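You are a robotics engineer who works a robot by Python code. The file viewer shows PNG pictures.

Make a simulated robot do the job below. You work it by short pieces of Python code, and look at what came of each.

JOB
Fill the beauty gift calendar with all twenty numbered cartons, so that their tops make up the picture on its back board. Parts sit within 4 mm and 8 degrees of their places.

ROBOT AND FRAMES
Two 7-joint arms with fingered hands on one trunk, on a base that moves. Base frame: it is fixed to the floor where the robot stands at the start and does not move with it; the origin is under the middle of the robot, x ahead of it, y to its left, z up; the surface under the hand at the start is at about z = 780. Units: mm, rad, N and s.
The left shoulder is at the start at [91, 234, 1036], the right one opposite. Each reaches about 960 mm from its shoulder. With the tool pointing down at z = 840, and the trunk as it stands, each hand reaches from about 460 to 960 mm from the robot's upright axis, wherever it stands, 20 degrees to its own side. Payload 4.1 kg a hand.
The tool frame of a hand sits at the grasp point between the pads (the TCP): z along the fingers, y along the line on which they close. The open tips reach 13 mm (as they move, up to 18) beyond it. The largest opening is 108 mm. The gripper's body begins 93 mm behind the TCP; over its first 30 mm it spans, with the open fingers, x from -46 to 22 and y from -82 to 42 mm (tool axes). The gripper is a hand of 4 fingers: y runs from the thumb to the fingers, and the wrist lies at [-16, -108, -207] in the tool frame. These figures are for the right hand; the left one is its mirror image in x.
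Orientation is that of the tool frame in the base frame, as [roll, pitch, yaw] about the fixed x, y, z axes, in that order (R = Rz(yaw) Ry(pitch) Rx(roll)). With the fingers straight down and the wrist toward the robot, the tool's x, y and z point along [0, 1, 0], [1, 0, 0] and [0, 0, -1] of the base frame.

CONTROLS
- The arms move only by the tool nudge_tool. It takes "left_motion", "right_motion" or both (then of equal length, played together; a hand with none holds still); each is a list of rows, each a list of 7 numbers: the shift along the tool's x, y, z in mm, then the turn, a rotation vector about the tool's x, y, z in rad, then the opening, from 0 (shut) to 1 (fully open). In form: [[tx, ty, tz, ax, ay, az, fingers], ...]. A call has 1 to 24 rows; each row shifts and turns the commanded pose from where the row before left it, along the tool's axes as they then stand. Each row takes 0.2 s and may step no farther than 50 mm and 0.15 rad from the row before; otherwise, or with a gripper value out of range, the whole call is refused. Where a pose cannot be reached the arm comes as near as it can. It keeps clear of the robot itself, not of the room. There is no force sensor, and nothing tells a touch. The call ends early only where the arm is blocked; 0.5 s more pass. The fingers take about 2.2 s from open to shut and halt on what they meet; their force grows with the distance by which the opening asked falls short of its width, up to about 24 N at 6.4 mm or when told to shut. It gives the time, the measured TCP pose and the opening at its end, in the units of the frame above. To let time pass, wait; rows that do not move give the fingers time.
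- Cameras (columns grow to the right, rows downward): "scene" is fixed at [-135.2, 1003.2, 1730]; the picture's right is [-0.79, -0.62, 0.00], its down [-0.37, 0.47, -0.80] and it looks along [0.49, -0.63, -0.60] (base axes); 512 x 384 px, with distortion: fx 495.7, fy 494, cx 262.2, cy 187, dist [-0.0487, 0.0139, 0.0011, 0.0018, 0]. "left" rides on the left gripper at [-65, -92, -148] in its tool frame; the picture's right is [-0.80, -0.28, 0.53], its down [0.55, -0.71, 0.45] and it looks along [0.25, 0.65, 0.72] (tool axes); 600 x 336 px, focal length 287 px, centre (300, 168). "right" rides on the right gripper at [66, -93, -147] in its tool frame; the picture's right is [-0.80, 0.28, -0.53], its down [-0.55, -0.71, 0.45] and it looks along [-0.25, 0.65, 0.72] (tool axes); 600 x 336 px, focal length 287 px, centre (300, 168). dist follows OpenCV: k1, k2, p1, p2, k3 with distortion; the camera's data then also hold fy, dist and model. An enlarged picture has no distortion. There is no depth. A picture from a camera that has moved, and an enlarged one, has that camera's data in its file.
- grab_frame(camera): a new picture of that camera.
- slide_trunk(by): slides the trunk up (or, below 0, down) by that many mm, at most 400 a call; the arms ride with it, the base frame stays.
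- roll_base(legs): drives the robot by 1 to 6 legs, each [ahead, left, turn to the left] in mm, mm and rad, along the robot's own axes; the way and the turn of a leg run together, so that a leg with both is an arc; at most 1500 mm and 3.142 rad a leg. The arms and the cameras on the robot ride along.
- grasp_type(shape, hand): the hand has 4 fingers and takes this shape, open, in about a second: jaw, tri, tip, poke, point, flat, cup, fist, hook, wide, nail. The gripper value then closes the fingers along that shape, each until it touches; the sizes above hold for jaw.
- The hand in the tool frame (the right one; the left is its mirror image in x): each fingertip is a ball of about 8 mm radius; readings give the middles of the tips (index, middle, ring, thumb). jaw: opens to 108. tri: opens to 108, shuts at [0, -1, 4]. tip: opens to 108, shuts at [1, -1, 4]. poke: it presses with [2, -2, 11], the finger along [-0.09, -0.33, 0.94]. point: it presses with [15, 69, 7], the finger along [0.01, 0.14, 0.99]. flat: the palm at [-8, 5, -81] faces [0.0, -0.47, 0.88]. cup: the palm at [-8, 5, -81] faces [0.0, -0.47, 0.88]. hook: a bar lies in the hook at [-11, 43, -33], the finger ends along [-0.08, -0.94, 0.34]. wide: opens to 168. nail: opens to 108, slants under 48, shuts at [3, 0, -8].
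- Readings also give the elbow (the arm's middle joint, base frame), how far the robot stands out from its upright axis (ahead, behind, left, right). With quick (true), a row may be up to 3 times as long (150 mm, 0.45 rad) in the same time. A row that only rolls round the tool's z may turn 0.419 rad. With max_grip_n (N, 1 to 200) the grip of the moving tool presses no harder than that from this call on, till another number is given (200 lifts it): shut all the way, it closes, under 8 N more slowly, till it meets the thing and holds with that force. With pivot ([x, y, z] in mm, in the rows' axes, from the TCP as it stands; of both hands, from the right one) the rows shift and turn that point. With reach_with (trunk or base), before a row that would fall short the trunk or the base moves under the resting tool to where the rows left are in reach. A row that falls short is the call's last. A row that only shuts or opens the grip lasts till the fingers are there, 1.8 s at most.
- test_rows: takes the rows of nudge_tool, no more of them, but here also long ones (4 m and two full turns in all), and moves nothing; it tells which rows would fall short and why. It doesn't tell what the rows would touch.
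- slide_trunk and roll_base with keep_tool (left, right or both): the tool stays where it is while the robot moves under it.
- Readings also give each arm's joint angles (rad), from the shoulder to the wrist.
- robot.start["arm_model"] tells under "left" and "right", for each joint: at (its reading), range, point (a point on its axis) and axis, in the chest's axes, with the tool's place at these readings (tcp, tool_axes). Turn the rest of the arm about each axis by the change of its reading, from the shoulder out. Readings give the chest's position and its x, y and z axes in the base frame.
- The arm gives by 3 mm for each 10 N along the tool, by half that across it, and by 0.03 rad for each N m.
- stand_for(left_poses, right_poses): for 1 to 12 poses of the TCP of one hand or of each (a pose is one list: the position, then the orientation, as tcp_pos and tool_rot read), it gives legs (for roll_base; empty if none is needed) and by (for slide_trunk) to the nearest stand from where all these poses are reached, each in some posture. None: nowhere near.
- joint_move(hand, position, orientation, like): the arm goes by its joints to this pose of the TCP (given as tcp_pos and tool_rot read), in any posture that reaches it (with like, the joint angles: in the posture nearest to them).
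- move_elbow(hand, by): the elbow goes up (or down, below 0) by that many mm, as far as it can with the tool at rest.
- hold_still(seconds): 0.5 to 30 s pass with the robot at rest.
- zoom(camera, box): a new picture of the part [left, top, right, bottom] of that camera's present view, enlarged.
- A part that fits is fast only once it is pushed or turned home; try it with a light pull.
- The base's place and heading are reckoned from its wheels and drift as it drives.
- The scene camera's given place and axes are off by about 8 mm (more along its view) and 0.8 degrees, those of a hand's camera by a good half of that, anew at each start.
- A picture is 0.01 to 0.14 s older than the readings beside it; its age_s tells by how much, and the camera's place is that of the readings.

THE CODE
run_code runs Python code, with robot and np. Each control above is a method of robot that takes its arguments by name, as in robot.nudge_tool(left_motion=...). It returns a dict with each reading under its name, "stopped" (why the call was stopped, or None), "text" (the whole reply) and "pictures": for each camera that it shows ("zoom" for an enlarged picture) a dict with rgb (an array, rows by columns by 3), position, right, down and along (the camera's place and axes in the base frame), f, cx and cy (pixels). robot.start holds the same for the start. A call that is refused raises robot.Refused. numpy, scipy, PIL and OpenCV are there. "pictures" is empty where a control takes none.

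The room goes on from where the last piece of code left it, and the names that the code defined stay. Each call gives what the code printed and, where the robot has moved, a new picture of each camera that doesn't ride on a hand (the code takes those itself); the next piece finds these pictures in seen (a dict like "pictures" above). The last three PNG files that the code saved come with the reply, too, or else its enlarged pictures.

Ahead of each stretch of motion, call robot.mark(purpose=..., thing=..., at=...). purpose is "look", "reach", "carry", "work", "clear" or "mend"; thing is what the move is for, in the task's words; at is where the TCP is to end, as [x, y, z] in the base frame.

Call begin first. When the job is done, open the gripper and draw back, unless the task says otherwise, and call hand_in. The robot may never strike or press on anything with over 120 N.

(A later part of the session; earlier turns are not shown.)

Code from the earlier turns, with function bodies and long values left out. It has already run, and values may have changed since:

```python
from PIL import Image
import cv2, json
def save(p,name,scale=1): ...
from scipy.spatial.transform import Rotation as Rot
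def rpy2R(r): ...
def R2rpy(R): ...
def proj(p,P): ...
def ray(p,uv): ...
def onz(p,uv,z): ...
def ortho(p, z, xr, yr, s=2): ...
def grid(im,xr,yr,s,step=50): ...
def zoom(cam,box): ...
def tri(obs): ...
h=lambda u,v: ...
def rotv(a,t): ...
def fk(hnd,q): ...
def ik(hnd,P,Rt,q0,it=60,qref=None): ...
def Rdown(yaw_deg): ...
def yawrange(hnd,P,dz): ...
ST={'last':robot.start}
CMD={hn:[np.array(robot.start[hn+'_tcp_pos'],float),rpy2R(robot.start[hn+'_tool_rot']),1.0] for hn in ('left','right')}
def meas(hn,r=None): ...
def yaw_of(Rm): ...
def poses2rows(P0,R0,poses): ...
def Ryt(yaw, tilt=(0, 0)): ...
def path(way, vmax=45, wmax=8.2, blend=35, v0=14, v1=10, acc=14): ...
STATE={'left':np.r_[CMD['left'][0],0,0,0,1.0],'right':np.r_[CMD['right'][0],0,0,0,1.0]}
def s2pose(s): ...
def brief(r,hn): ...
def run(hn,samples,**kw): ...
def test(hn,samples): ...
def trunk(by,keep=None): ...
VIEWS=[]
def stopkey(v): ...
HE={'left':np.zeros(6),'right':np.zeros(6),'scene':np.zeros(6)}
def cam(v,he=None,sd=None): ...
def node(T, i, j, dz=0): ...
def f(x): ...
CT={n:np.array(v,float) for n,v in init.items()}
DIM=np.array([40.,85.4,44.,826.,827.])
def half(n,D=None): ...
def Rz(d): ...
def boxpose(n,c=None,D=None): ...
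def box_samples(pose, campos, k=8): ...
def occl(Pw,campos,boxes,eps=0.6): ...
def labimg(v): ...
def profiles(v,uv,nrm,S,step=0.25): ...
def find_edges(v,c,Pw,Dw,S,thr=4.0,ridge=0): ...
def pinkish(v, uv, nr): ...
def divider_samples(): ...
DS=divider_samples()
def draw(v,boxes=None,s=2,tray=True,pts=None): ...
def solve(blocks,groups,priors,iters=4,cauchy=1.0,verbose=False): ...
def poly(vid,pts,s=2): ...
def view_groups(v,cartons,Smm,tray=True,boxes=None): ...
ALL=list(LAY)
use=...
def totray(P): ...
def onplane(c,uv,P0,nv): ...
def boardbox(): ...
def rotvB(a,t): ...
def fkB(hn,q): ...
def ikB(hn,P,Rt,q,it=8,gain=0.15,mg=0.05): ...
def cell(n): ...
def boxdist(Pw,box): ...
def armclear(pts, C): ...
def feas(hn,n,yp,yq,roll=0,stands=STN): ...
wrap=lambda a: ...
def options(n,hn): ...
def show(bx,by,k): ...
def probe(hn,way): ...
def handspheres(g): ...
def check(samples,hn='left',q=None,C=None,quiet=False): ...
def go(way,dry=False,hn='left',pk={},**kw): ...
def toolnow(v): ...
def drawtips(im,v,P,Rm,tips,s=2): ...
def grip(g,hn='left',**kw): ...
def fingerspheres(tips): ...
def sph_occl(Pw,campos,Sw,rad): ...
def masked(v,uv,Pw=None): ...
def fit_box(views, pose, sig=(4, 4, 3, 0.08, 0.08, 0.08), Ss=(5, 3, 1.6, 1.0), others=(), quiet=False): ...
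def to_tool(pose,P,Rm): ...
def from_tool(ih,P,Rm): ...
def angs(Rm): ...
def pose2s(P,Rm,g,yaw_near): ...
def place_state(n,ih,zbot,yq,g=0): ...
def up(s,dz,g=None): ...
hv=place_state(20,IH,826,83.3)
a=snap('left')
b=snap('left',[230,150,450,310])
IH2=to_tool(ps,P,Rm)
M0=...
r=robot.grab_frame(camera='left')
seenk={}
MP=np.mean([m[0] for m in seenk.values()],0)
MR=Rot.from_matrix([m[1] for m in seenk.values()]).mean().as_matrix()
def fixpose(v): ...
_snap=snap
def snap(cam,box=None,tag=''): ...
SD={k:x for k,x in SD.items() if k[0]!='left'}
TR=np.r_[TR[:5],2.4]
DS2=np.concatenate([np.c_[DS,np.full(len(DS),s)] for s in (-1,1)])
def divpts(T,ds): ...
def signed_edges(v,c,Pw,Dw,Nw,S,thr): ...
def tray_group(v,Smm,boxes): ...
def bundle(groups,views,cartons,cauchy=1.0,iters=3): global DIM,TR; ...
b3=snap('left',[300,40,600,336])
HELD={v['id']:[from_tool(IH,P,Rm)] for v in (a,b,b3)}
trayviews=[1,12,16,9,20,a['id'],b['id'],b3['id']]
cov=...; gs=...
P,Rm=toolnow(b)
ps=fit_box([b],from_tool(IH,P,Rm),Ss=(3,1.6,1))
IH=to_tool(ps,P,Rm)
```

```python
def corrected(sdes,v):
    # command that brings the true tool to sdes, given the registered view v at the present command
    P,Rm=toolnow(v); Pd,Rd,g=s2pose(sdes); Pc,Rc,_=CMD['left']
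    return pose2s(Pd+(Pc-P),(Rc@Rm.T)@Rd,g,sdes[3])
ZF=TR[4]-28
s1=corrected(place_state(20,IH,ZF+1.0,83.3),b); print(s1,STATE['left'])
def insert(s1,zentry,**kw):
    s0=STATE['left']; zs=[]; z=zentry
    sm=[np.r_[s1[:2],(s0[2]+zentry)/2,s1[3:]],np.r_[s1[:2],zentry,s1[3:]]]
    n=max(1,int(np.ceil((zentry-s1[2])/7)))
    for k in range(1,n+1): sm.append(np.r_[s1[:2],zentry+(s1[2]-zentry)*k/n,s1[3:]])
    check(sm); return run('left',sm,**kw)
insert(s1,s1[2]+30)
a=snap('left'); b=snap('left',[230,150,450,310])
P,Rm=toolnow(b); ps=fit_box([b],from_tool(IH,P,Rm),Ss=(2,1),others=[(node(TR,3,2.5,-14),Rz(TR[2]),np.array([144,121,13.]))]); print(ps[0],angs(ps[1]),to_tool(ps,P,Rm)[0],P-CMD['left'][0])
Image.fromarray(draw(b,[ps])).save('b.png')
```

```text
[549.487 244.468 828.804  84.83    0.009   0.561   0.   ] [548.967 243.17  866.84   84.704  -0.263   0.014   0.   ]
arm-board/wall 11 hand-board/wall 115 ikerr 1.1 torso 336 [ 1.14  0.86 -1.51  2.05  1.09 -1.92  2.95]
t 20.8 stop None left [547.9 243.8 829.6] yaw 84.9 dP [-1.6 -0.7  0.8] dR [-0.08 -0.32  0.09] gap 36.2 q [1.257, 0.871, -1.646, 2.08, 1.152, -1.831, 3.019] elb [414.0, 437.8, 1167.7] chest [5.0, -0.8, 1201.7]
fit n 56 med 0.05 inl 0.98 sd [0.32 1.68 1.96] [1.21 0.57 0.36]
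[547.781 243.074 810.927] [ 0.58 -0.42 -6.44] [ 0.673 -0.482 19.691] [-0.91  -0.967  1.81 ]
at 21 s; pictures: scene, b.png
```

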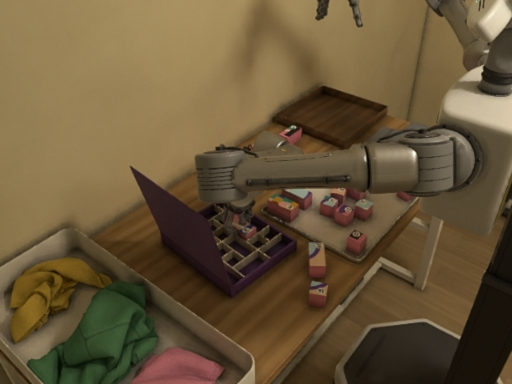

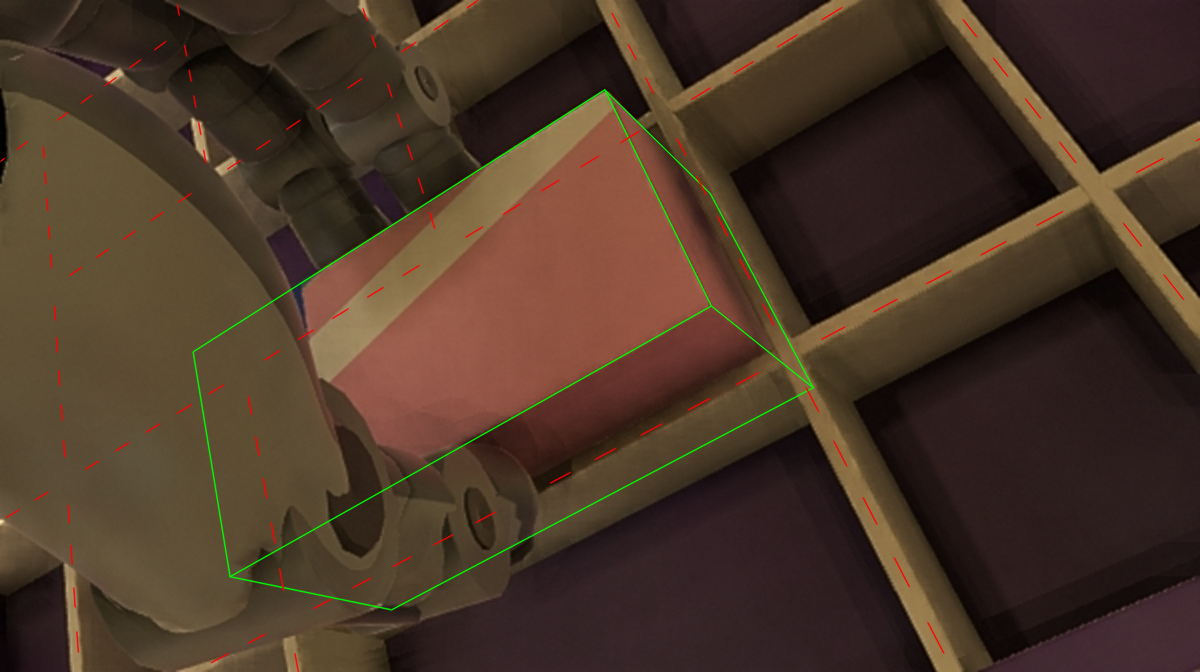

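```python
robot.mark(purpose='clear',thing='carton 20',at=list(up(STATE['left'],60)[:3]))
grip(0.47); print(ST['last']['left_fingertips'])
PLD={}
def traybox(): return (node(TR,3,2.5,-14),Rz(TR[2]),np.array([144,121,13.5]))
def nominal(n): return (np.r_[cell(n)[:2],ZF+DIM[2]/2],Rz(TR[2]),half(n))
def world_boxes(skip=None):
    return {n:(PLD[n] if n in PLD else boxpose(n)) for n in CT if n!=skip}
def register(views,held=None,skip=None,Ss=(2,1.1),keep=True):
    # refine the stop's tool deviation from tray and resting cartons
    key=stopkey(views[0]); boxes=world_boxes(skip); SD.setdefault(key,np.zeros(6))
    for Smm in Ss:
        gs=[];gl=[]
        for v in views:
            bx=dict(boxes)
            if held is not None: bx['h']=from_tool(held,*toolnow(v))
            gs+=view_groups(v,[n for n in CT if n not in PLD and n!=skip],Smm,tray=False,boxes=bx)
            gs+=tray_group(v,Smm,bx.values())[0]
        if not gs: break
        B={'tr':TR,'dim':DIM,'he_left':HE['left'],key:SD[key]}; B.update({('c',n):CT[n] for n in CT})
        Pr={k:(B[k].copy(),[0]*len(B[k])) for k in B}; Pr[key]=(np.zeros(6),[.5]*3+[.0012]*3)
        for n in CT: Pr[('c',n)]=(CT[n].copy(),[.4,.4,.4])
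        B,cov,rs=solve({k:x.copy() for k,x in B.items()},gs,Pr,iters=3,cauchy=.6); SD[key]=B[key]
    if gs:
        r=np.concatenate(rs); P,Rm=toolnow(views[0])
        print('reg n',len(r),'med %.2f'%np.median(np.abs(r)),'sd',SD[key][:3].round(2),np.degrees(SD[key][3:]).round(2),'tool-cmd',(P-CMD['left'][0]).round(2))
        if keep: GS1.extend(gs); V1.extend(views)
    else: print('nothing to register')
GS1=[];V1=[]
def masked(v,uv,Pw=None,_m=masked): return _m(v,uv,Pw)
def look2(): return snap('left'),snap('left',[230,150,450,310])
def check_placed(n,views,quiet=False):
    ps=fit_box(views,nominal(n),sig=(1.5,1.5,1.0,.01,.01,.04),Ss=(3,1.6,1),others=[traybox()]+list(world_boxes(n).values()),quiet=quiet)
    print('carton',n,'off cell',((ps[0]-nominal(n)[0])@Rz(TR[2])).round(2),'ang',(angs(ps[1])-[0,0,TR[2]]).round(2)); PLD[n]=ps; return ps
a,b=look2(); PLD[20]=nominal(20); register([a,b]); ps=check_placed(20,[b])
Image.fromarray(draw(b,[ps])).save('b.png')
def grasp_state(n,k,roll=0,dx=0,ynear=None,depth=None):
    th=CT[n][2]; yp=th+90*k
    if ynear is not None: yp=ynear+wrap(yp-ynear)
    R0=Rdown(yp); Rt=R0@Rot.from_euler('y',roll,degrees=True).as_matrix(); pose=boxpose(n)
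    tips=np.array([[-9,0,3.9],[9,0,3.8],[2.5,0,2.7]]); zt=(tips@Rt.T)[:,2]
    d=6.3 if depth is None else depth
    P=np.r_[pose[0][:2],pose[0][2]+pose[2][2]-d-zt.max()]+R0@np.array([dx-0.5,1.2,0]); P[:2]-=(Rt@[0,0,3.6])[:2]
    w=2*pose[2][k%2]
    return pose2s(P,Rt,0,yp),w
def gof(gap): return min(1,gap/107.5)
def plan(n,k,ynear,roll=0,dx=0,show=True,mid=None):
    gs_,w=grasp_state(n,k,roll,dx,ynear); ih=to_tool(boxpose(n),*s2pose(gs_)[:2]); yq=TR[2]+90*k
    pl=place_state(n,ih,ZF+8,yq); pl[6]=gof(w); gs_[6]=gof(w+20)
    way=[STATE['left'],up(STATE['left'],65),up(gs_,80),gs_,up(gs_,75,gof(w)),up(pl,70),pl]
    sm=[]
    for A,B in zip(way[:-1],way[1:]):
        m=max(1,int(np.ceil(max(np.linalg.norm(B[:3]-A[:3])/110,abs(B[3]-A[3])/26)))); sm+=[A+(B-A)*t/m for t in range(1,m+1)]
    if show:
        print(n,'pick',gs_.round(1),'place',pl.round(1),len(sm)); check(sm)
        print('   ',test('left',sm)['text'].split('\nleft fingertips')[0])
    return gs_,w,pl
plan(19,-2,-9,-14);plan(9,-2,4);plan(1,-2,0);plan(8,-1,-17);plan(15,0,51);plan(6,0,0);plan(7,0,-90);
```

```text
t 22.4 stop None left [548.4 244.2 828.1] yaw 84.9 dP [-1.1 -0.3 -0.7] dR [-0.19 -0.31  0.1 ] gap 51.2 q [1.255, 0.871, -1.646, 2.08, 1.152, -1.831, 3.019] elb [410.5, 440.9, 1165.6] chest [5.2, -0.6, 1201.6]
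[[-9.0, 32.8, 3.7], [9.0, 33.4, 3.4], [27.6, -7.0, -60.4], [3.5, -34.4, 3.0]]
reg n 208 med 0.19 sd [-0.76 -0.89 -0.58] [-0.02  0.02 -0.  ] tool-cmd [-1.14 -0.49 -0.05]
fit n 61 med 0.07 inl 0.95 sd [0.21 0.56 0.7 ] [0.43 0.4  0.3 ]
carton 20 off cell [-0.17  1.02  1.19] ang [ 0.48 -0.25  0.09]
19 pick [730.9 -30.8 821.4  -9.4 -13.8   2.3   1. ] place [ 471.4  389.6  834.4 -186.7   13.9   -1.6    0.8] 15
arm-board/wall 33 hand-board/wall 3 ikerr 3.4 torso 385 [ 1.2   1.14 -1.57  1.92  1.78 -1.71 -2.18]
    every row is in reach
9 pick [ 768.8 -131.9  822.5    4.     0.     0.     0.6] place [ 440.7  324.8  835.4 -186.7    0.     0.     0.4] 16
arm-board/wall 32 hand-board/wall 39 ikerr 3.4 torso 375 [ 1.11  1.17 -1.42  2.02  1.89 -1.63 -2.21]
    every row is in reach
1 pick [ 737.3 -262.3  822.5   -0.4    0.     0.     0.6] place [ 430.   233.5  835.4 -186.7    0.     0.     0.4] 17
arm-board/wall 54 hand-board/wall 69 ikerr 13.8 torso 355 [ 1.66  0.85 -2.31  1.71 -0.84  1.13  0.5 ]
    left hand would fall short: row 7, 8 (row 7: the arm would meet the robot's body; short by 64.0 mm and 0.0 rad; another posture of the arm reaches the last pose; with reach_with the robot looks for a place from which the rows are in reach)
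8 pick [ 607.8 -127.3  822.5  -16.7    0.     0.     0.6] place [541.9 195.6 835.4 -96.7   0.    0.    0.4] 12
arm-board/wall 54 hand-board/wall 116 ikerr 3.4 torso 385 [ 1.31  1.13 -1.65  1.92  2.07 -0.65 -1.02]
    every row is in reach
15 pick [ 517.9 -124.1  826.5   51.3    0.     0.     0.6] place [657.6 182.8 835.4  -6.7   0.    0.    0.4] 12
arm-board/wall 43 hand-board/wall 116 ikerr 12.9 torso 370 [ 1.3   0.99 -1.83  1.92  0.5  -0.86  1.67]
    every row is in reach
6 pick [515.3  86.5 826.5  -1.    0.    0.    1. ] place [508.7 292.7 835.4  -6.7   0.    0.    0.8] 10
arm-board/wall 13 hand-board/wall 82 ikerr 3.4 torso 288 [ 1.07  1.4  -1.83  2.3   0.15 -0.87  1.73]
    every row is in reach
7 pick [512.3  16.  826.5 -91.1   0.    0.    0.6] place [625.4 302.2 835.4  -6.7   0.    0.    0.4] 15
arm-board/wall 10 hand-board/wall 60 ikerr 3.4 torso 377 [ 0.99  1.25 -1.52  2.    0.5  -0.8   1.38]
    every row is in reach
at 22 s; pictures: scene, b.png
```

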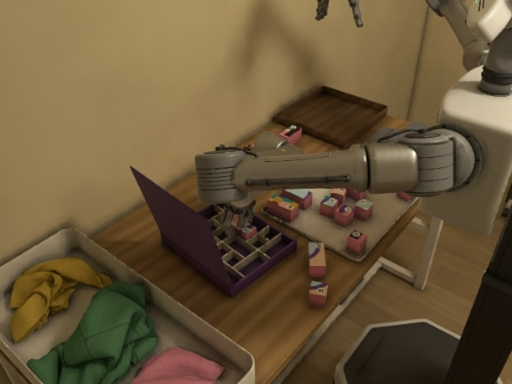

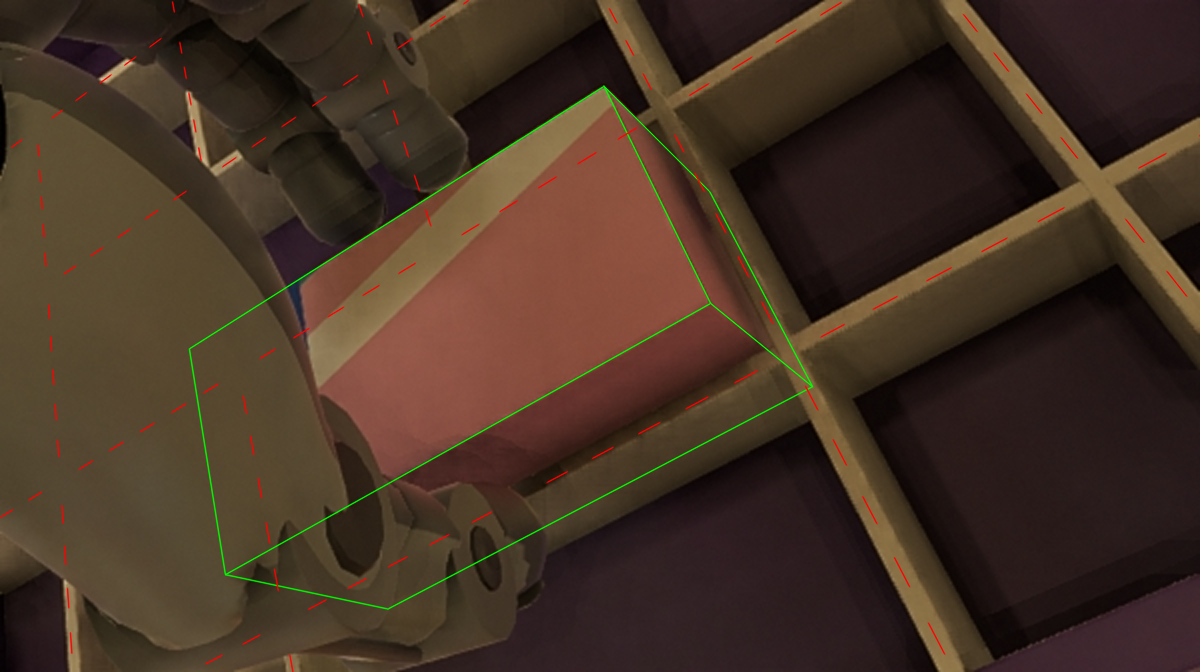

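```python
ZF=TR[4]-27.0
LOG=[]
_run=run
def run(hn,samples,**kw):
    q0=ST['last'][hn+'_joint angles']; C0=ST['last']['chest position']; r=_run(hn,samples,**kw)
    LOG.append((q0,C0,np.array(samples),r[hn+'_joint angles'],r['chest position'])); return r
BIAS=np.array([-1.1,0.3,0.2])
def comp(s): s=np.array(s,float); s[:3]-=BIAS; return s
CUR={}
def reach(n,k,ynear,roll=0,dx=0,gap=20,stop=0,lift=60,via=None,depth=None):
    gs_,w=grasp_state(n,k,roll,dx,ynear,depth); gs_[6]=gof(w+gap); CUR.clear(); CUR.update(n=n,k=k,gs=gs_,w=w,yq=TR[2]+90*k)
    robot.mark(purpose='reach',thing='carton %d'%n,at=[float(x) for x in gs_[:3]])
    s0=STATE['left']; way=[up(s0,max(lift,895-s0[2]) if s0[2]<890 else 0)] if s0[2]<890 else []
    way+=(via or [])+[comp(up(gs_,75))]
    way+=[comp(up(gs_,stop))]
    go(way,pk=dict(v0=10,acc=10,v1=6,blend=35))
    a,b=look2(); register([a,b]); CUR['v']=(a,b)
    P,Rm=toolnow(b); e=(P-up(gs_,stop)[:3]); print('grasp error (tool)',(Rm.T@e).round(1),'world',e.round(1))
    Image.fromarray(drawtips(draw(a,list(world_boxes().values()),tray=False),a,P,Rm,a['tips'])).save('a.png')
def descend():
    s1=corrected(CUR['gs'],CUR['v'][1]); s0=STATE['left']
    sm=[np.r_[s1[:2],s0[2]-8,s1[3:]]]+list(path([np.r_[s1[:2],s0[2]-8,s1[3:]],s1],v0=12,v1=5,acc=7))
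    run('left',sm)
def close(force=8):
    global IH
    n=CUR['n']; grip(0,max_grip_n=force); a,b=look2(); print('tips',b['tips'].tolist())
    P,Rm=toolnow(b); ih=to_tool(boxpose(n),P,Rm); ih[0][1]=(b['tips'][:2,1].mean()+b['tips'][3,1])/2+1.2
    register([a],held=ih,skip=n); P,Rm=toolnow(b)
    ps=fit_box([b],from_tool(ih,P,Rm),sig=(2,2,1,.03,.03,.05),others=list(world_boxes(n).values())); IH=to_tool(ps,P,Rm)
    print('moved',(ps[0]-boxpose(n)[0]).round(1),'ang',(angs(ps[1])-[0,0,wrap(CT[n][2])]).round(1),'IH',IH[0].round(1))
    Image.fromarray(draw(b,[ps],tray=False,pts=b['used'])).save('b.png')
reach(19,-2,-9,roll=-14,dx=2)
```

```text
arm-board/wall 15 hand-board/wall 60 ikerr 0.6 torso 356 [ 1.15  0.51 -1.44  1.45  0.66 -0.83  1.43]
t 27.0 stop None left [731.4 -29.2 820.8] yaw -9.3 dP [-0.9 -0.  -0.4] dR [0.14 0.01 0.1 ] gap 102.4 q [1.325, 0.546, -1.709, 1.484, 0.674, -0.695, 1.672] elb [460.9, 320.1, 1144.9] chest [5.4, -1.5, 1201.0]
reg n 342 med 0.13 sd [-0.15 -0.45 -0.05] [-0.01 -0.   -0.  ] tool-cmd [-0.68  0.61  0.08]
grasp error (tool) [0.4 0.4 0. ] world [ 0.4  0.3 -0.1]
at 27 s; pictures: scene, a.png
```

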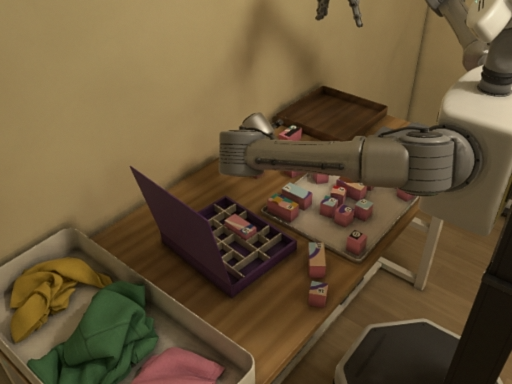

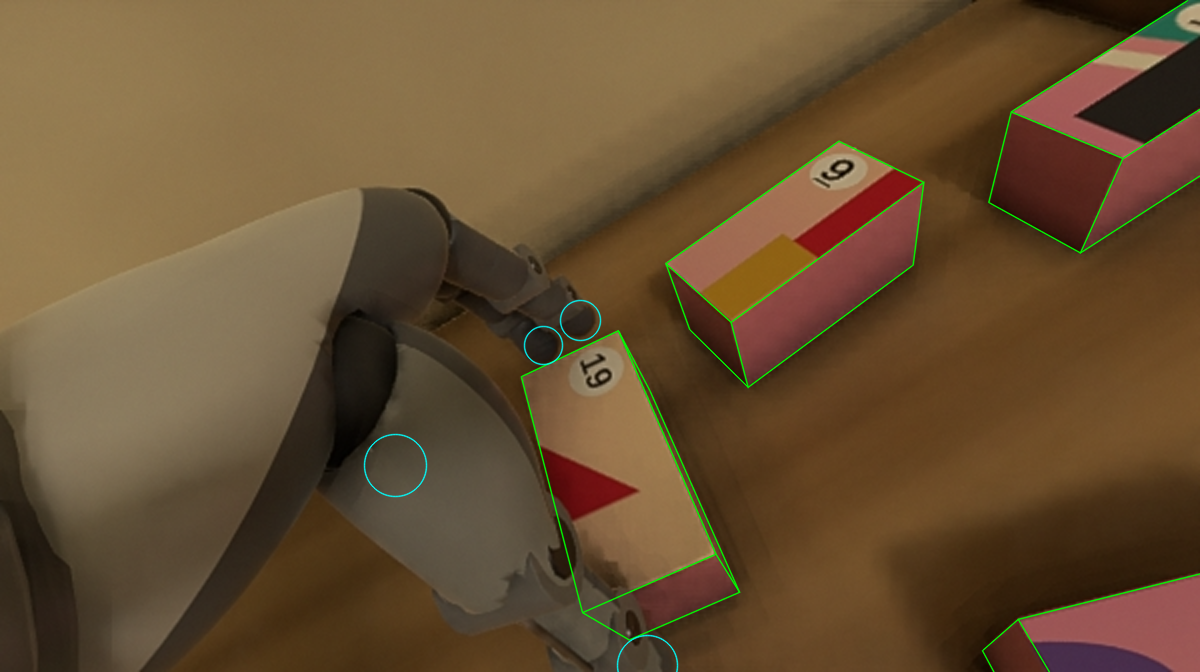

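```python
close()
def release_z(n,ih,yq,margin=1.0):
    # lowest bottom height at which the (slightly opened) fingertips clear dividers and neighbours
    tips=np.array(ST['last']['left_fingertips'])[[0,1,3]].astype(float); zb=ZF+0.4
    s=place_state(n,ih,zb,yq); P,Rm,_=s2pose(s); need=0
    for t in tips:
        for o in (0,3,6):
            W=P+Rm@(t+[0,np.sign(t[1])*o,0]); need=max(need,TR[4]+8+margin-W[2]) 
            for m,bx in PLD.items():
                if m==n: continue
                d=np.maximum(np.abs((W-bx[0])@bx[1])[:2]-bx[2][:2],0); dh=np.linalg.norm(d)
                if dh<9.5: need=max(need,ZF+DIM[2]+np.sqrt(max(9.5**2-dh**2,0))*8/9.5+margin-W[2])
    return zb+max(need,0)
def carry(via=None,dry=False,lift=75,hi=30):
    global IH
    n=CUR['n']; yq=CUR['yq']
    near=[m for m in PLD if np.linalg.norm(cell(m)-cell(n))<125]
    zb=(ZF+DIM[2]+7) if near else TR[4]+10
    hv=comp(place_state(n,IH,zb,yq)); CUR['zrel']=release_z(n,IH,yq)
    robot.mark(purpose='carry',thing='carton %d'%n,at=[float(x) for x in place_state(n,IH,CUR['zrel'],yq)[:3]])
    s0=STATE['left']
    go(([up(s0,lift)] if lift else [])+(via or [])+[up(hv,hi),hv],pk=dict(v0=8,acc=10,v1=8),dry=dry)
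    if not dry: measure()
def measure():
    global IH
    n=CUR['n']; a,b=look2(); b3=snap('left',[300,40,600,336]); register([a,b,b3],held=IH,skip=n); P,Rm=toolnow(b)
    ps=fit_box([b],from_tool(IH,P,Rm),sig=(1.5,1.5,.7,.03,.03,.03),Ss=(3,1.6,1)); ih=to_tool(ps,P,Rm)
    print('IH change',(ih[0]-IH[0]).round(2),np.degrees(Rot.from_matrix(ih[1]@IH[1].T).as_rotvec()).round(2),'| off cell',((ps[0]-nominal(n)[0])@Rz(TR[2])).round(2),'ang',(angs(ps[1])-[0,0,TR[2]]).round(2),'zrel %.1f'%CUR['zrel'])
    CUR['IH0']=IH; IH=ih; CUR['v']=(a,b)
    Image.fromarray(draw(a,[ps]+list(PLD.values()))).save('a.png');Image.fromarray(draw(b,[ps],pts=b['used'])).save('b.png')
carry(dry=True)
for gain in (0,0.01,0.03,0.08):
    out=[]
    for q0,C0,sm,q1,C1 in LOG:
        q=np.array([q0])
        for s in sm:
            P,Rm,g=s2pose(s); q,e,pts=ikB('left',P[None]-np.array([C1]),Rm[None],q,7,gain=gain)
        out.append(np.abs(q[0]-q1).max().round(2))
    print(gain,out)
```

```text
t 28.3 stop None left [731.2 -29.2 820.9] yaw -9.3 dP [-1.1 -0.  -0.3] dR [0.14 0.01 0.1 ] gap 82.6 q [1.325, 0.546, -1.709, 1.485, 0.674, -0.695, 1.672] elb [460.9, 320.1, 1144.9] chest [5.3, -1.4, 1201.0]
tips [[-10.3, 48.8, 3.6], [10.0, 50.0, 3.3], [27.1, -7.9, -61.1], [4.8, -48.1, 2.7]]
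reg n 171 med 0.14 sd [-0.18 -0.32 -0.02] [-0. -0. -0.] tool-cmd [-0.88  0.7   0.22]
fit n 126 med 0.06 inl 0.94 sd [0.2  0.06 0.35] [0.16 0.24 0.1 ]
moved [ 2.4 -0.6 -0. ] ang [ 0.   0.2 -0.4] IH [ 1.2  1.1 17.6]
arm-board/wall 48 hand-board/wall 13 ikerr 0.0 torso 386 [ 1.24  1.17 -1.55  1.94  1.83 -1.75 -2.17]
28 every row is in reach
0 [np.float64(0.11), np.float64(0.02)]
0.01 [np.float64(0.13), np.float64(0.02)]
0.03 [np.float64(0.17), np.float64(0.02)]
0.08 [np.float64(0.27), np.float64(0.04)]
at 28 s; pictures: scene, b.png
```

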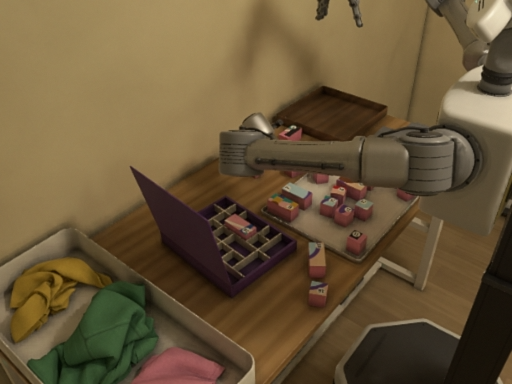

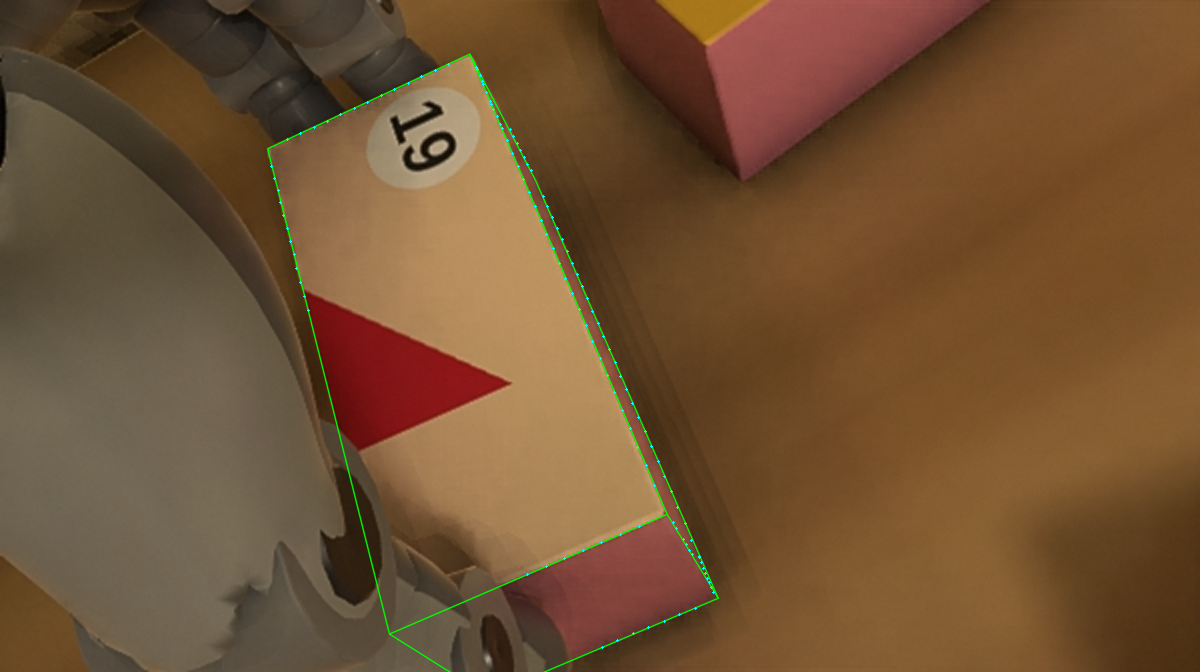

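```python
_path=path
def rot2(v,d): a=np.radians(d); return np.array([v[0]*np.cos(a)-v[1]*np.sin(a),v[0]*np.sin(a)+v[1]*np.cos(a)])
def path(way,**kw):
    W=np.array(way,float).copy()
    for w in W: w[4:6]=rot2(w[4:6],-w[3])
    S=_path(W,**kw)
    for w in S: w[4:6]=rot2(w[4:6],w[3])
    return S
def check(samples,hn='left',q=None,C=None,quiet=False):
    q=np.array([ST['last'][hn+'_joint angles']]) if q is None else q; C=np.array([ST['last']['chest position']]) if C is None else C
    mb=mh=mt=1e9;me=0
    for s in samples:
        P,Rm,g=s2pose(s); q,e,pts=ikB(hn,P[None]-C,Rm[None],q,6,gain=0.0,mg=0.0)
        b,t=armclear(pts,C); mb=min(mb,b[0]); me=max(me,e[0]); mt=min(mt,t[0])
        S=handspheres(g if g>0 else gof(CUR.get('w',40))); Pw=P+S[:,:3]@Rm.T; mh=min(mh,(np.minimum(boxdist(Pw,boardbox()),872-Pw[:,0])-S[:,3]).min())
    ST['chk']=(mb,mh,me)
    if not quiet: print('arm-board/wall %.0f hand-board/wall %.0f ikerr %.1f torso %.0f'%(mb,mh,me,mt),q[0].round(2),'elb',(pts[0,3]+C[0]).round())
    return q
def go(way,dry=False,hn='left',pk={},minarm=12,**kw):
    sm=path([STATE[hn]]+[np.array(w,float) for w in way],**pk); check(sm,hn)
    t=test(hn,sm)['text'].split('\n'+hn+' fingertips')[0]
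    if dry or not t.startswith('every') or ST['chk'][0]<minarm or ST['chk'][1]<1:
        print(len(sm),t)
        if not dry: raise RuntimeError('not clear or not in reach')
        return
    return run(hn,sm,**kw)
carry()
```

```text
arm-board/wall 46 hand-board/wall 13 ikerr 0.0 torso 370 [ 1.21  1.17 -1.5   1.94  1.82 -1.78 -2.16] elb [ 347.  520. 1206.]
t 35.8 stop None left [471.8 386.3 864.1] yaw 173.8 dP [-2.7 -0.1 -0.1] dR [0.14 0.06 0.09] gap 81.1 q [1.216, 1.175, -1.503, 1.957, 1.826, -1.768, -2.149] elb [345.3, 524.0, 1208.3] chest [5.8, -0.9, 1201.8]
nothing to register
fit n 83 med 0.17 inl 0.78 sd [0.2  0.16 0.35] [0.54 0.26 0.22]
IH change [ 0.39 -0.6   0.29] [-0.1   1.77 -0.91] | off cell [ 0.69  0.08 36.9 ] ang [-1.71  0.06  1.09] zrel 790.1
at 36 s; pictures: scene, a.png, b.png
```

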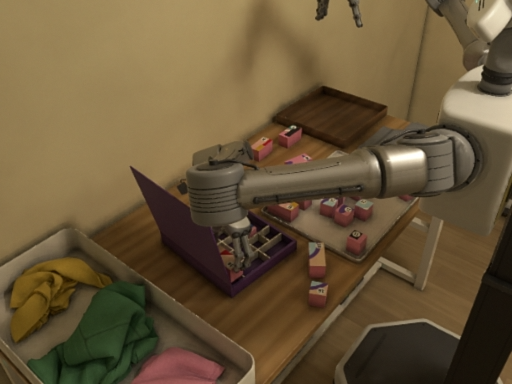

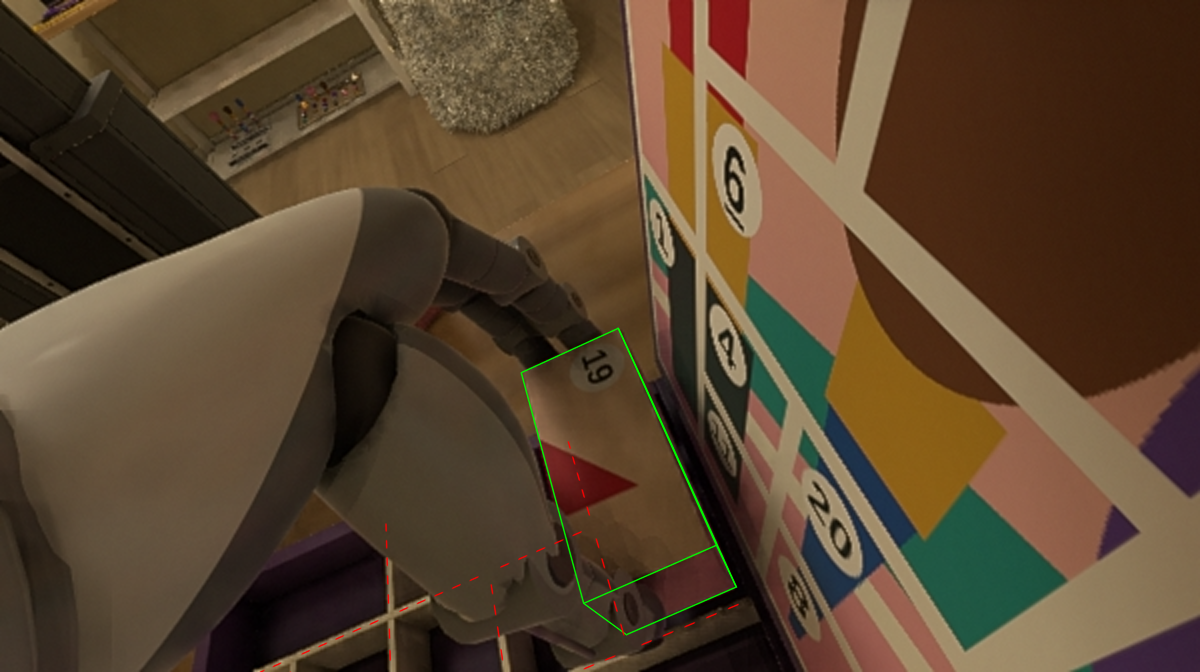

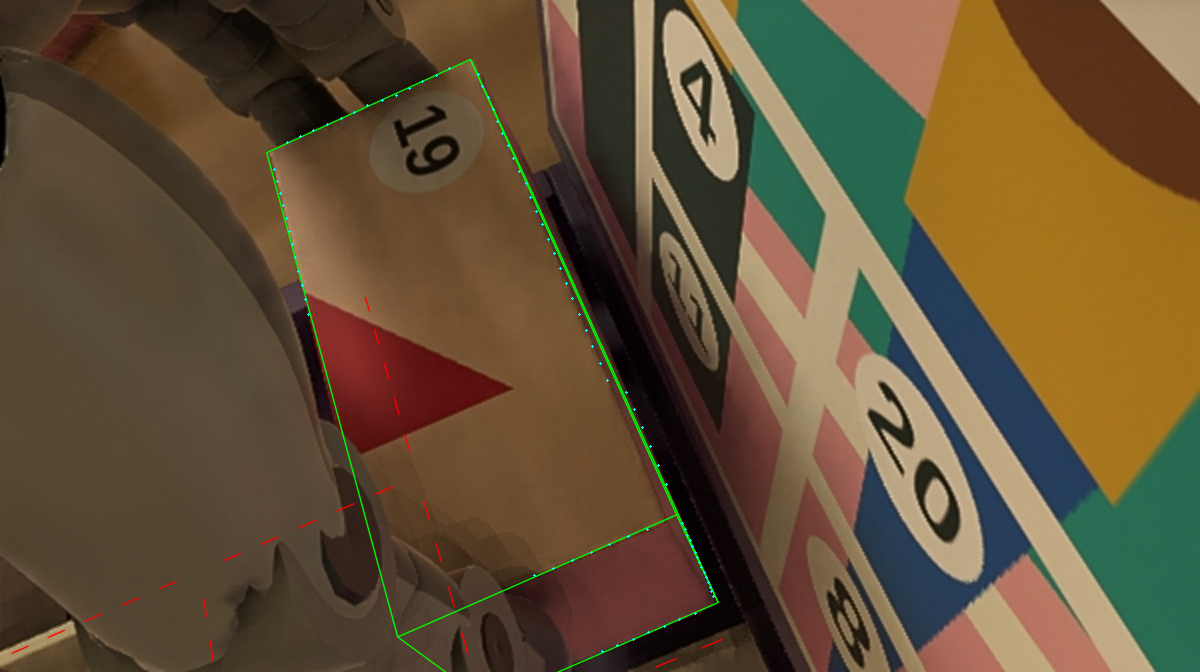

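```python
HANDPG=np.array([(-5,160),(180,88),(215,92),(230,110),(222,158),(254,186),(272,228),(280,248),(290,275),(280,305),(232,321),(216,312),(205,285),(160,250),(130,278),(76,340),(-5,340)],np.float32)
def labimg(v):
    if 'lab2' not in v:
        im=cv2.GaussianBlur(v['rgb'].astype(np.float32),(0,0),0.6); v['lab2']=(110*np.log(im+25)).astype(np.float32)
    return v['lab2']
def measure(ih0=None,extra=None):
    global IH
    if ih0 is not None: IH=ih0
    n=CUR['n']; a,b=look2(); vs=[a,b,snap('left',[300,40,600,336]),snap('left',[90,230,340,336])]
    register(vs,held=IH,skip=n); P,Rm=toolnow(b)
    ps=fit_box([b,vs[2]],from_tool(IH,P,Rm),sig=(.7,1,.5,.012,.012,.015),Ss=(1.4,1.0,.7)); ih=to_tool(ps,P,Rm)
    print('IH change',(ih[0]-IH[0]).round(2),np.degrees(Rot.from_matrix(ih[1]@IH[1].T).as_rotvec()).round(2),'| off cell',((ps[0]-nominal(n)[0])@Rz(TR[2])).round(2),'ang',(angs(ps[1])-[0,0,TR[2]]).round(2),'zrel %.1f'%CUR['zrel'])
    CUR['IH0']=IH; IH=ih; CUR['v']=(a,b); CUR['vs']=vs
    Image.fromarray(draw(a,[ps]+list(PLD.values()))).save('a.png');Image.fromarray(draw(b,[ps],pts=b['used'])).save('b.png')
measure(CUR['IH0'])
v=CUR['vs'][3]; Image.fromarray(draw(v,[],pts=tray_group(v,1,[from_tool(IH,*toolnow(v))])[1])).save('c.png')
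```

```text
reg n 87 med 0.22 sd [-0.07 -0.54  0.27] [-0.01 -0.    0.01] tool-cmd [-1.03  0.11  0.74]
fit n 252 med 0.10 inl 0.94 sd [0.14 0.04 0.25] [0.12 0.18 0.08]
IH change [ 0.06 -0.64  0.11] [ 0.25 -0.2   0.26] | off cell [ 0.72 -0.2  37.41] ang [ 0.22 -0.2  -0.12] zrel 790.1
at 36 s; pictures: a.png, b.png, c.png
```

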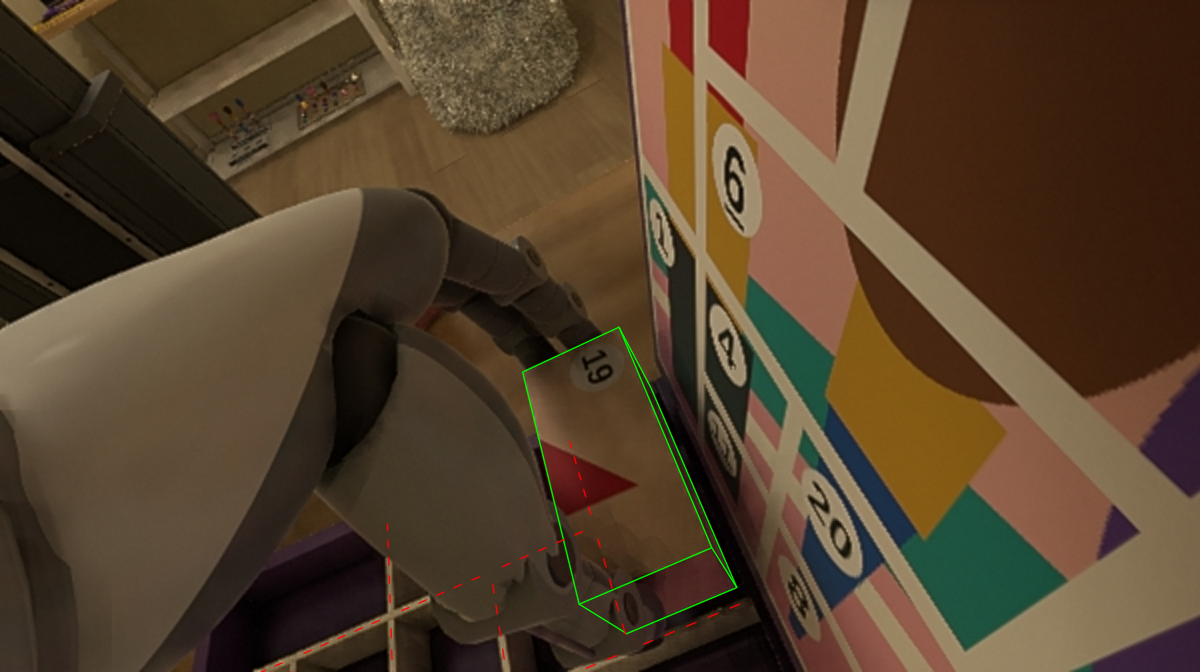

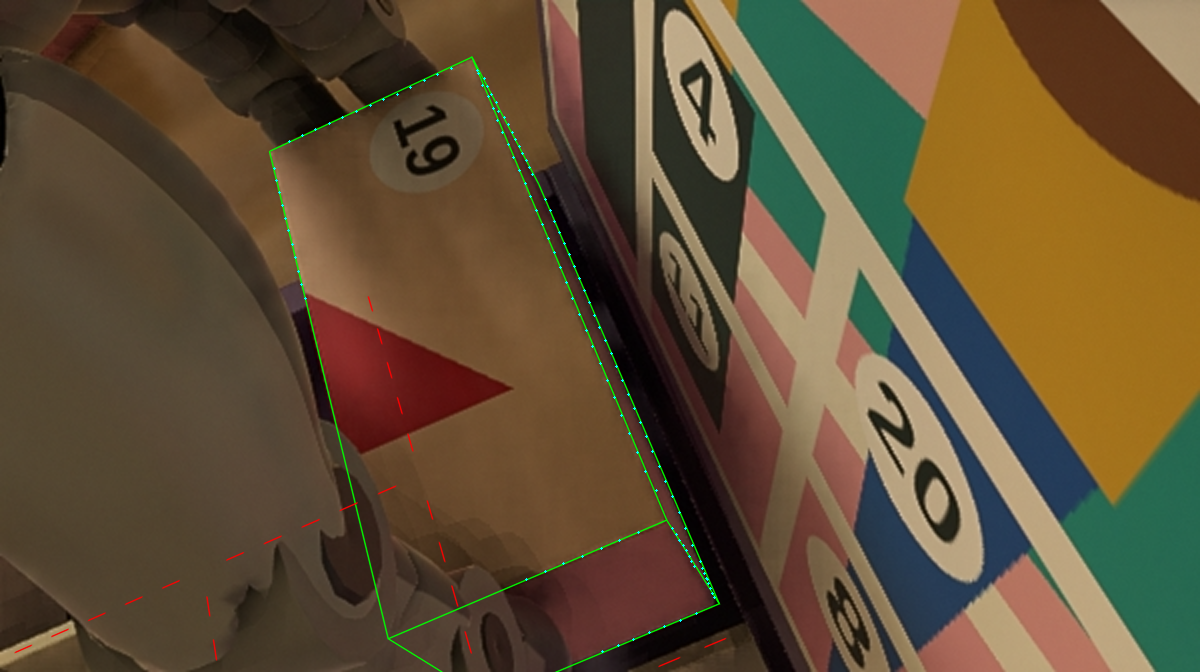

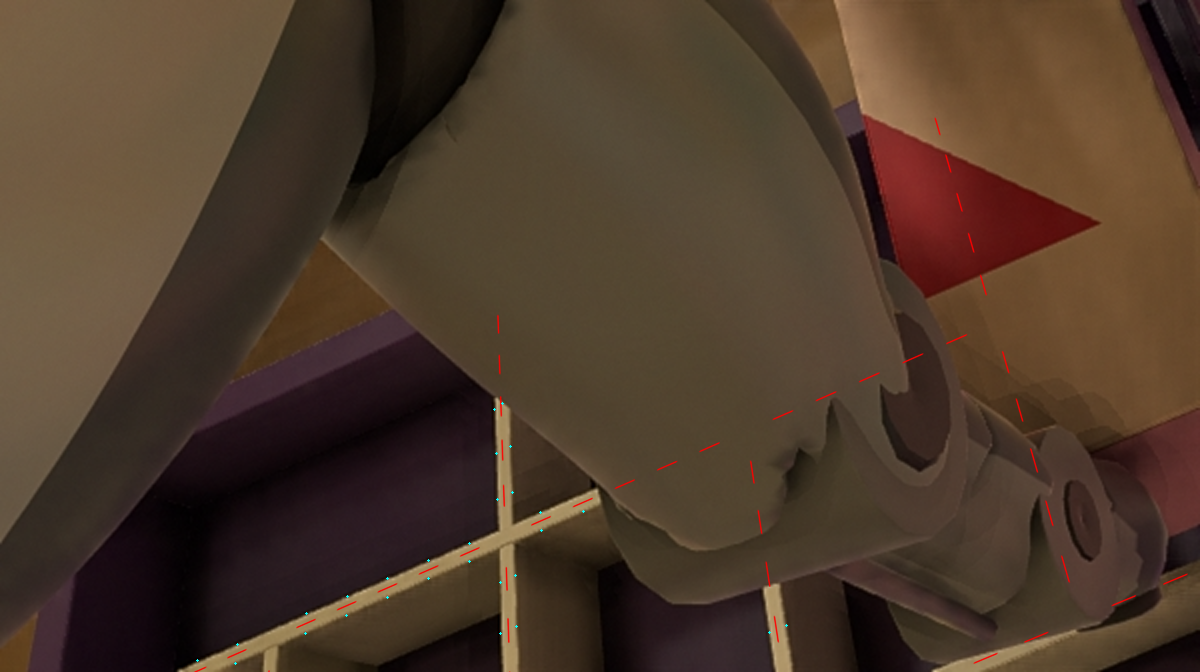

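```python
def put(release=True,gap=11):
    n=CUR['n']; yq=CUR['yq']; zr=CUR['zrel']=release_z(n,IH,yq)
    s1=corrected(place_state(n,IH,zr,yq),CUR['v'][1]); s0=STATE['left']
    zentry=s0[2]-5
    sm=[np.r_[s1[:2],zentry,s1[3:]]]; dzs=zentry-s1[2]; m=max(2,int(np.ceil(dzs/7)))
    sm+=[np.r_[s1[:2],zentry-dzs*k/m,s1[3:]] for k in range(1,m+1)]
    check(sm); assert ST['chk'][0]>8
    run('left',sm)
    a,b=look2(); register([a,b],held=IH,skip=n); P,Rm=toolnow(b)
    ps=fit_box([b],from_tool(IH,P,Rm),sig=(.7,1,1,.012,.012,.015),Ss=(2,1,.7),others=[traybox()]+list(PLD.values())); ih=to_tool(ps,P,Rm)
    r=np.linalg.norm(ih[0]-IH[0]); print('in cell: IH change',(ih[0]-IH[0]).round(2),'off',((ps[0]-nominal(n)[0])@Rz(TR[2])).round(2),'tool-cmd',(P-CMD['left'][0]).round(1))
    Image.fromarray(draw(b,[ps],tray=False)).save('a.png')
    if r>2.0 or P[2]-CMD['left'][0][2]>3 or not release: print('NOT RELEASED'); return False
    letgo(gap); return True
def letgo(gap=11):
    n=CUR['n']; robot.mark(purpose='clear',thing='carton %d'%n,at=[float(x) for x in up(STATE['left'],60)[:3]])
    grip(gof(CUR['w']+gap)); PLD[n]=nominal(n)
    a,b=look2(); register([a,b]); ps=check_placed(n,[b]); Image.fromarray(draw(b,[ps],tray=False)).save('b.png')
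put()
```

```text
arm-board/wall 25 hand-board/wall 5 ikerr 0.0 torso 385 [ 1.16  1.13 -1.53  1.89  1.77 -1.73 -2.18] elb [ 352.  515. 1187.]
t 37.5 stop None left [472.3 387.5 830.7] yaw 173.8 dP [-1.6  0.7  1.7] dR [ 0.24 -0.18 -0.04] gap 80.5 q [1.164, 1.134, -1.518, 1.915, 1.77, -1.733, -2.162] elb [349.1, 520.9, 1188.6] chest [5.8, -0.9, 1201.8]
reg n 35 med 0.50 sd [ 0.32 -0.32  0.04] [-0.   -0.    0.01] tool-cmd [-0.64  0.89  1.55]
fit n 74 med 0.10 inl 0.93 sd [0.4  0.19 0.56] [0.49 0.39 0.15]
in cell: IH change [-0.02 -0.15 -0.09] off [0.46 0.92 3.14] tool-cmd [-0.6  0.9  1.6]
t 39.0 stop None left [472.4 387.4 830.9] yaw 173.8 dP [-1.5  0.6  1.9] dR [ 0.3  -0.19  0.01] gap 96.1 q [1.164, 1.136, -1.518, 1.916, 1.768, -1.731, -2.162] elb [349.1, 520.9, 1188.6] chest [5.8, -0.9, 1201.8]
reg n 33 med 0.53 sd [ 0.33 -0.35  0.05] [-0.   -0.    0.02] tool-cmd [-0.6   0.8   1.72]
fit n 68 med 0.25 inl 0.74 sd [0.45 0.2  0.64] [0.5  0.42 0.18]
carton 19 off cell [0.1  0.56 1.66] ang [-0.36  0.74  1.06]
at 39 s; pictures: scene, a.png, b.png
```

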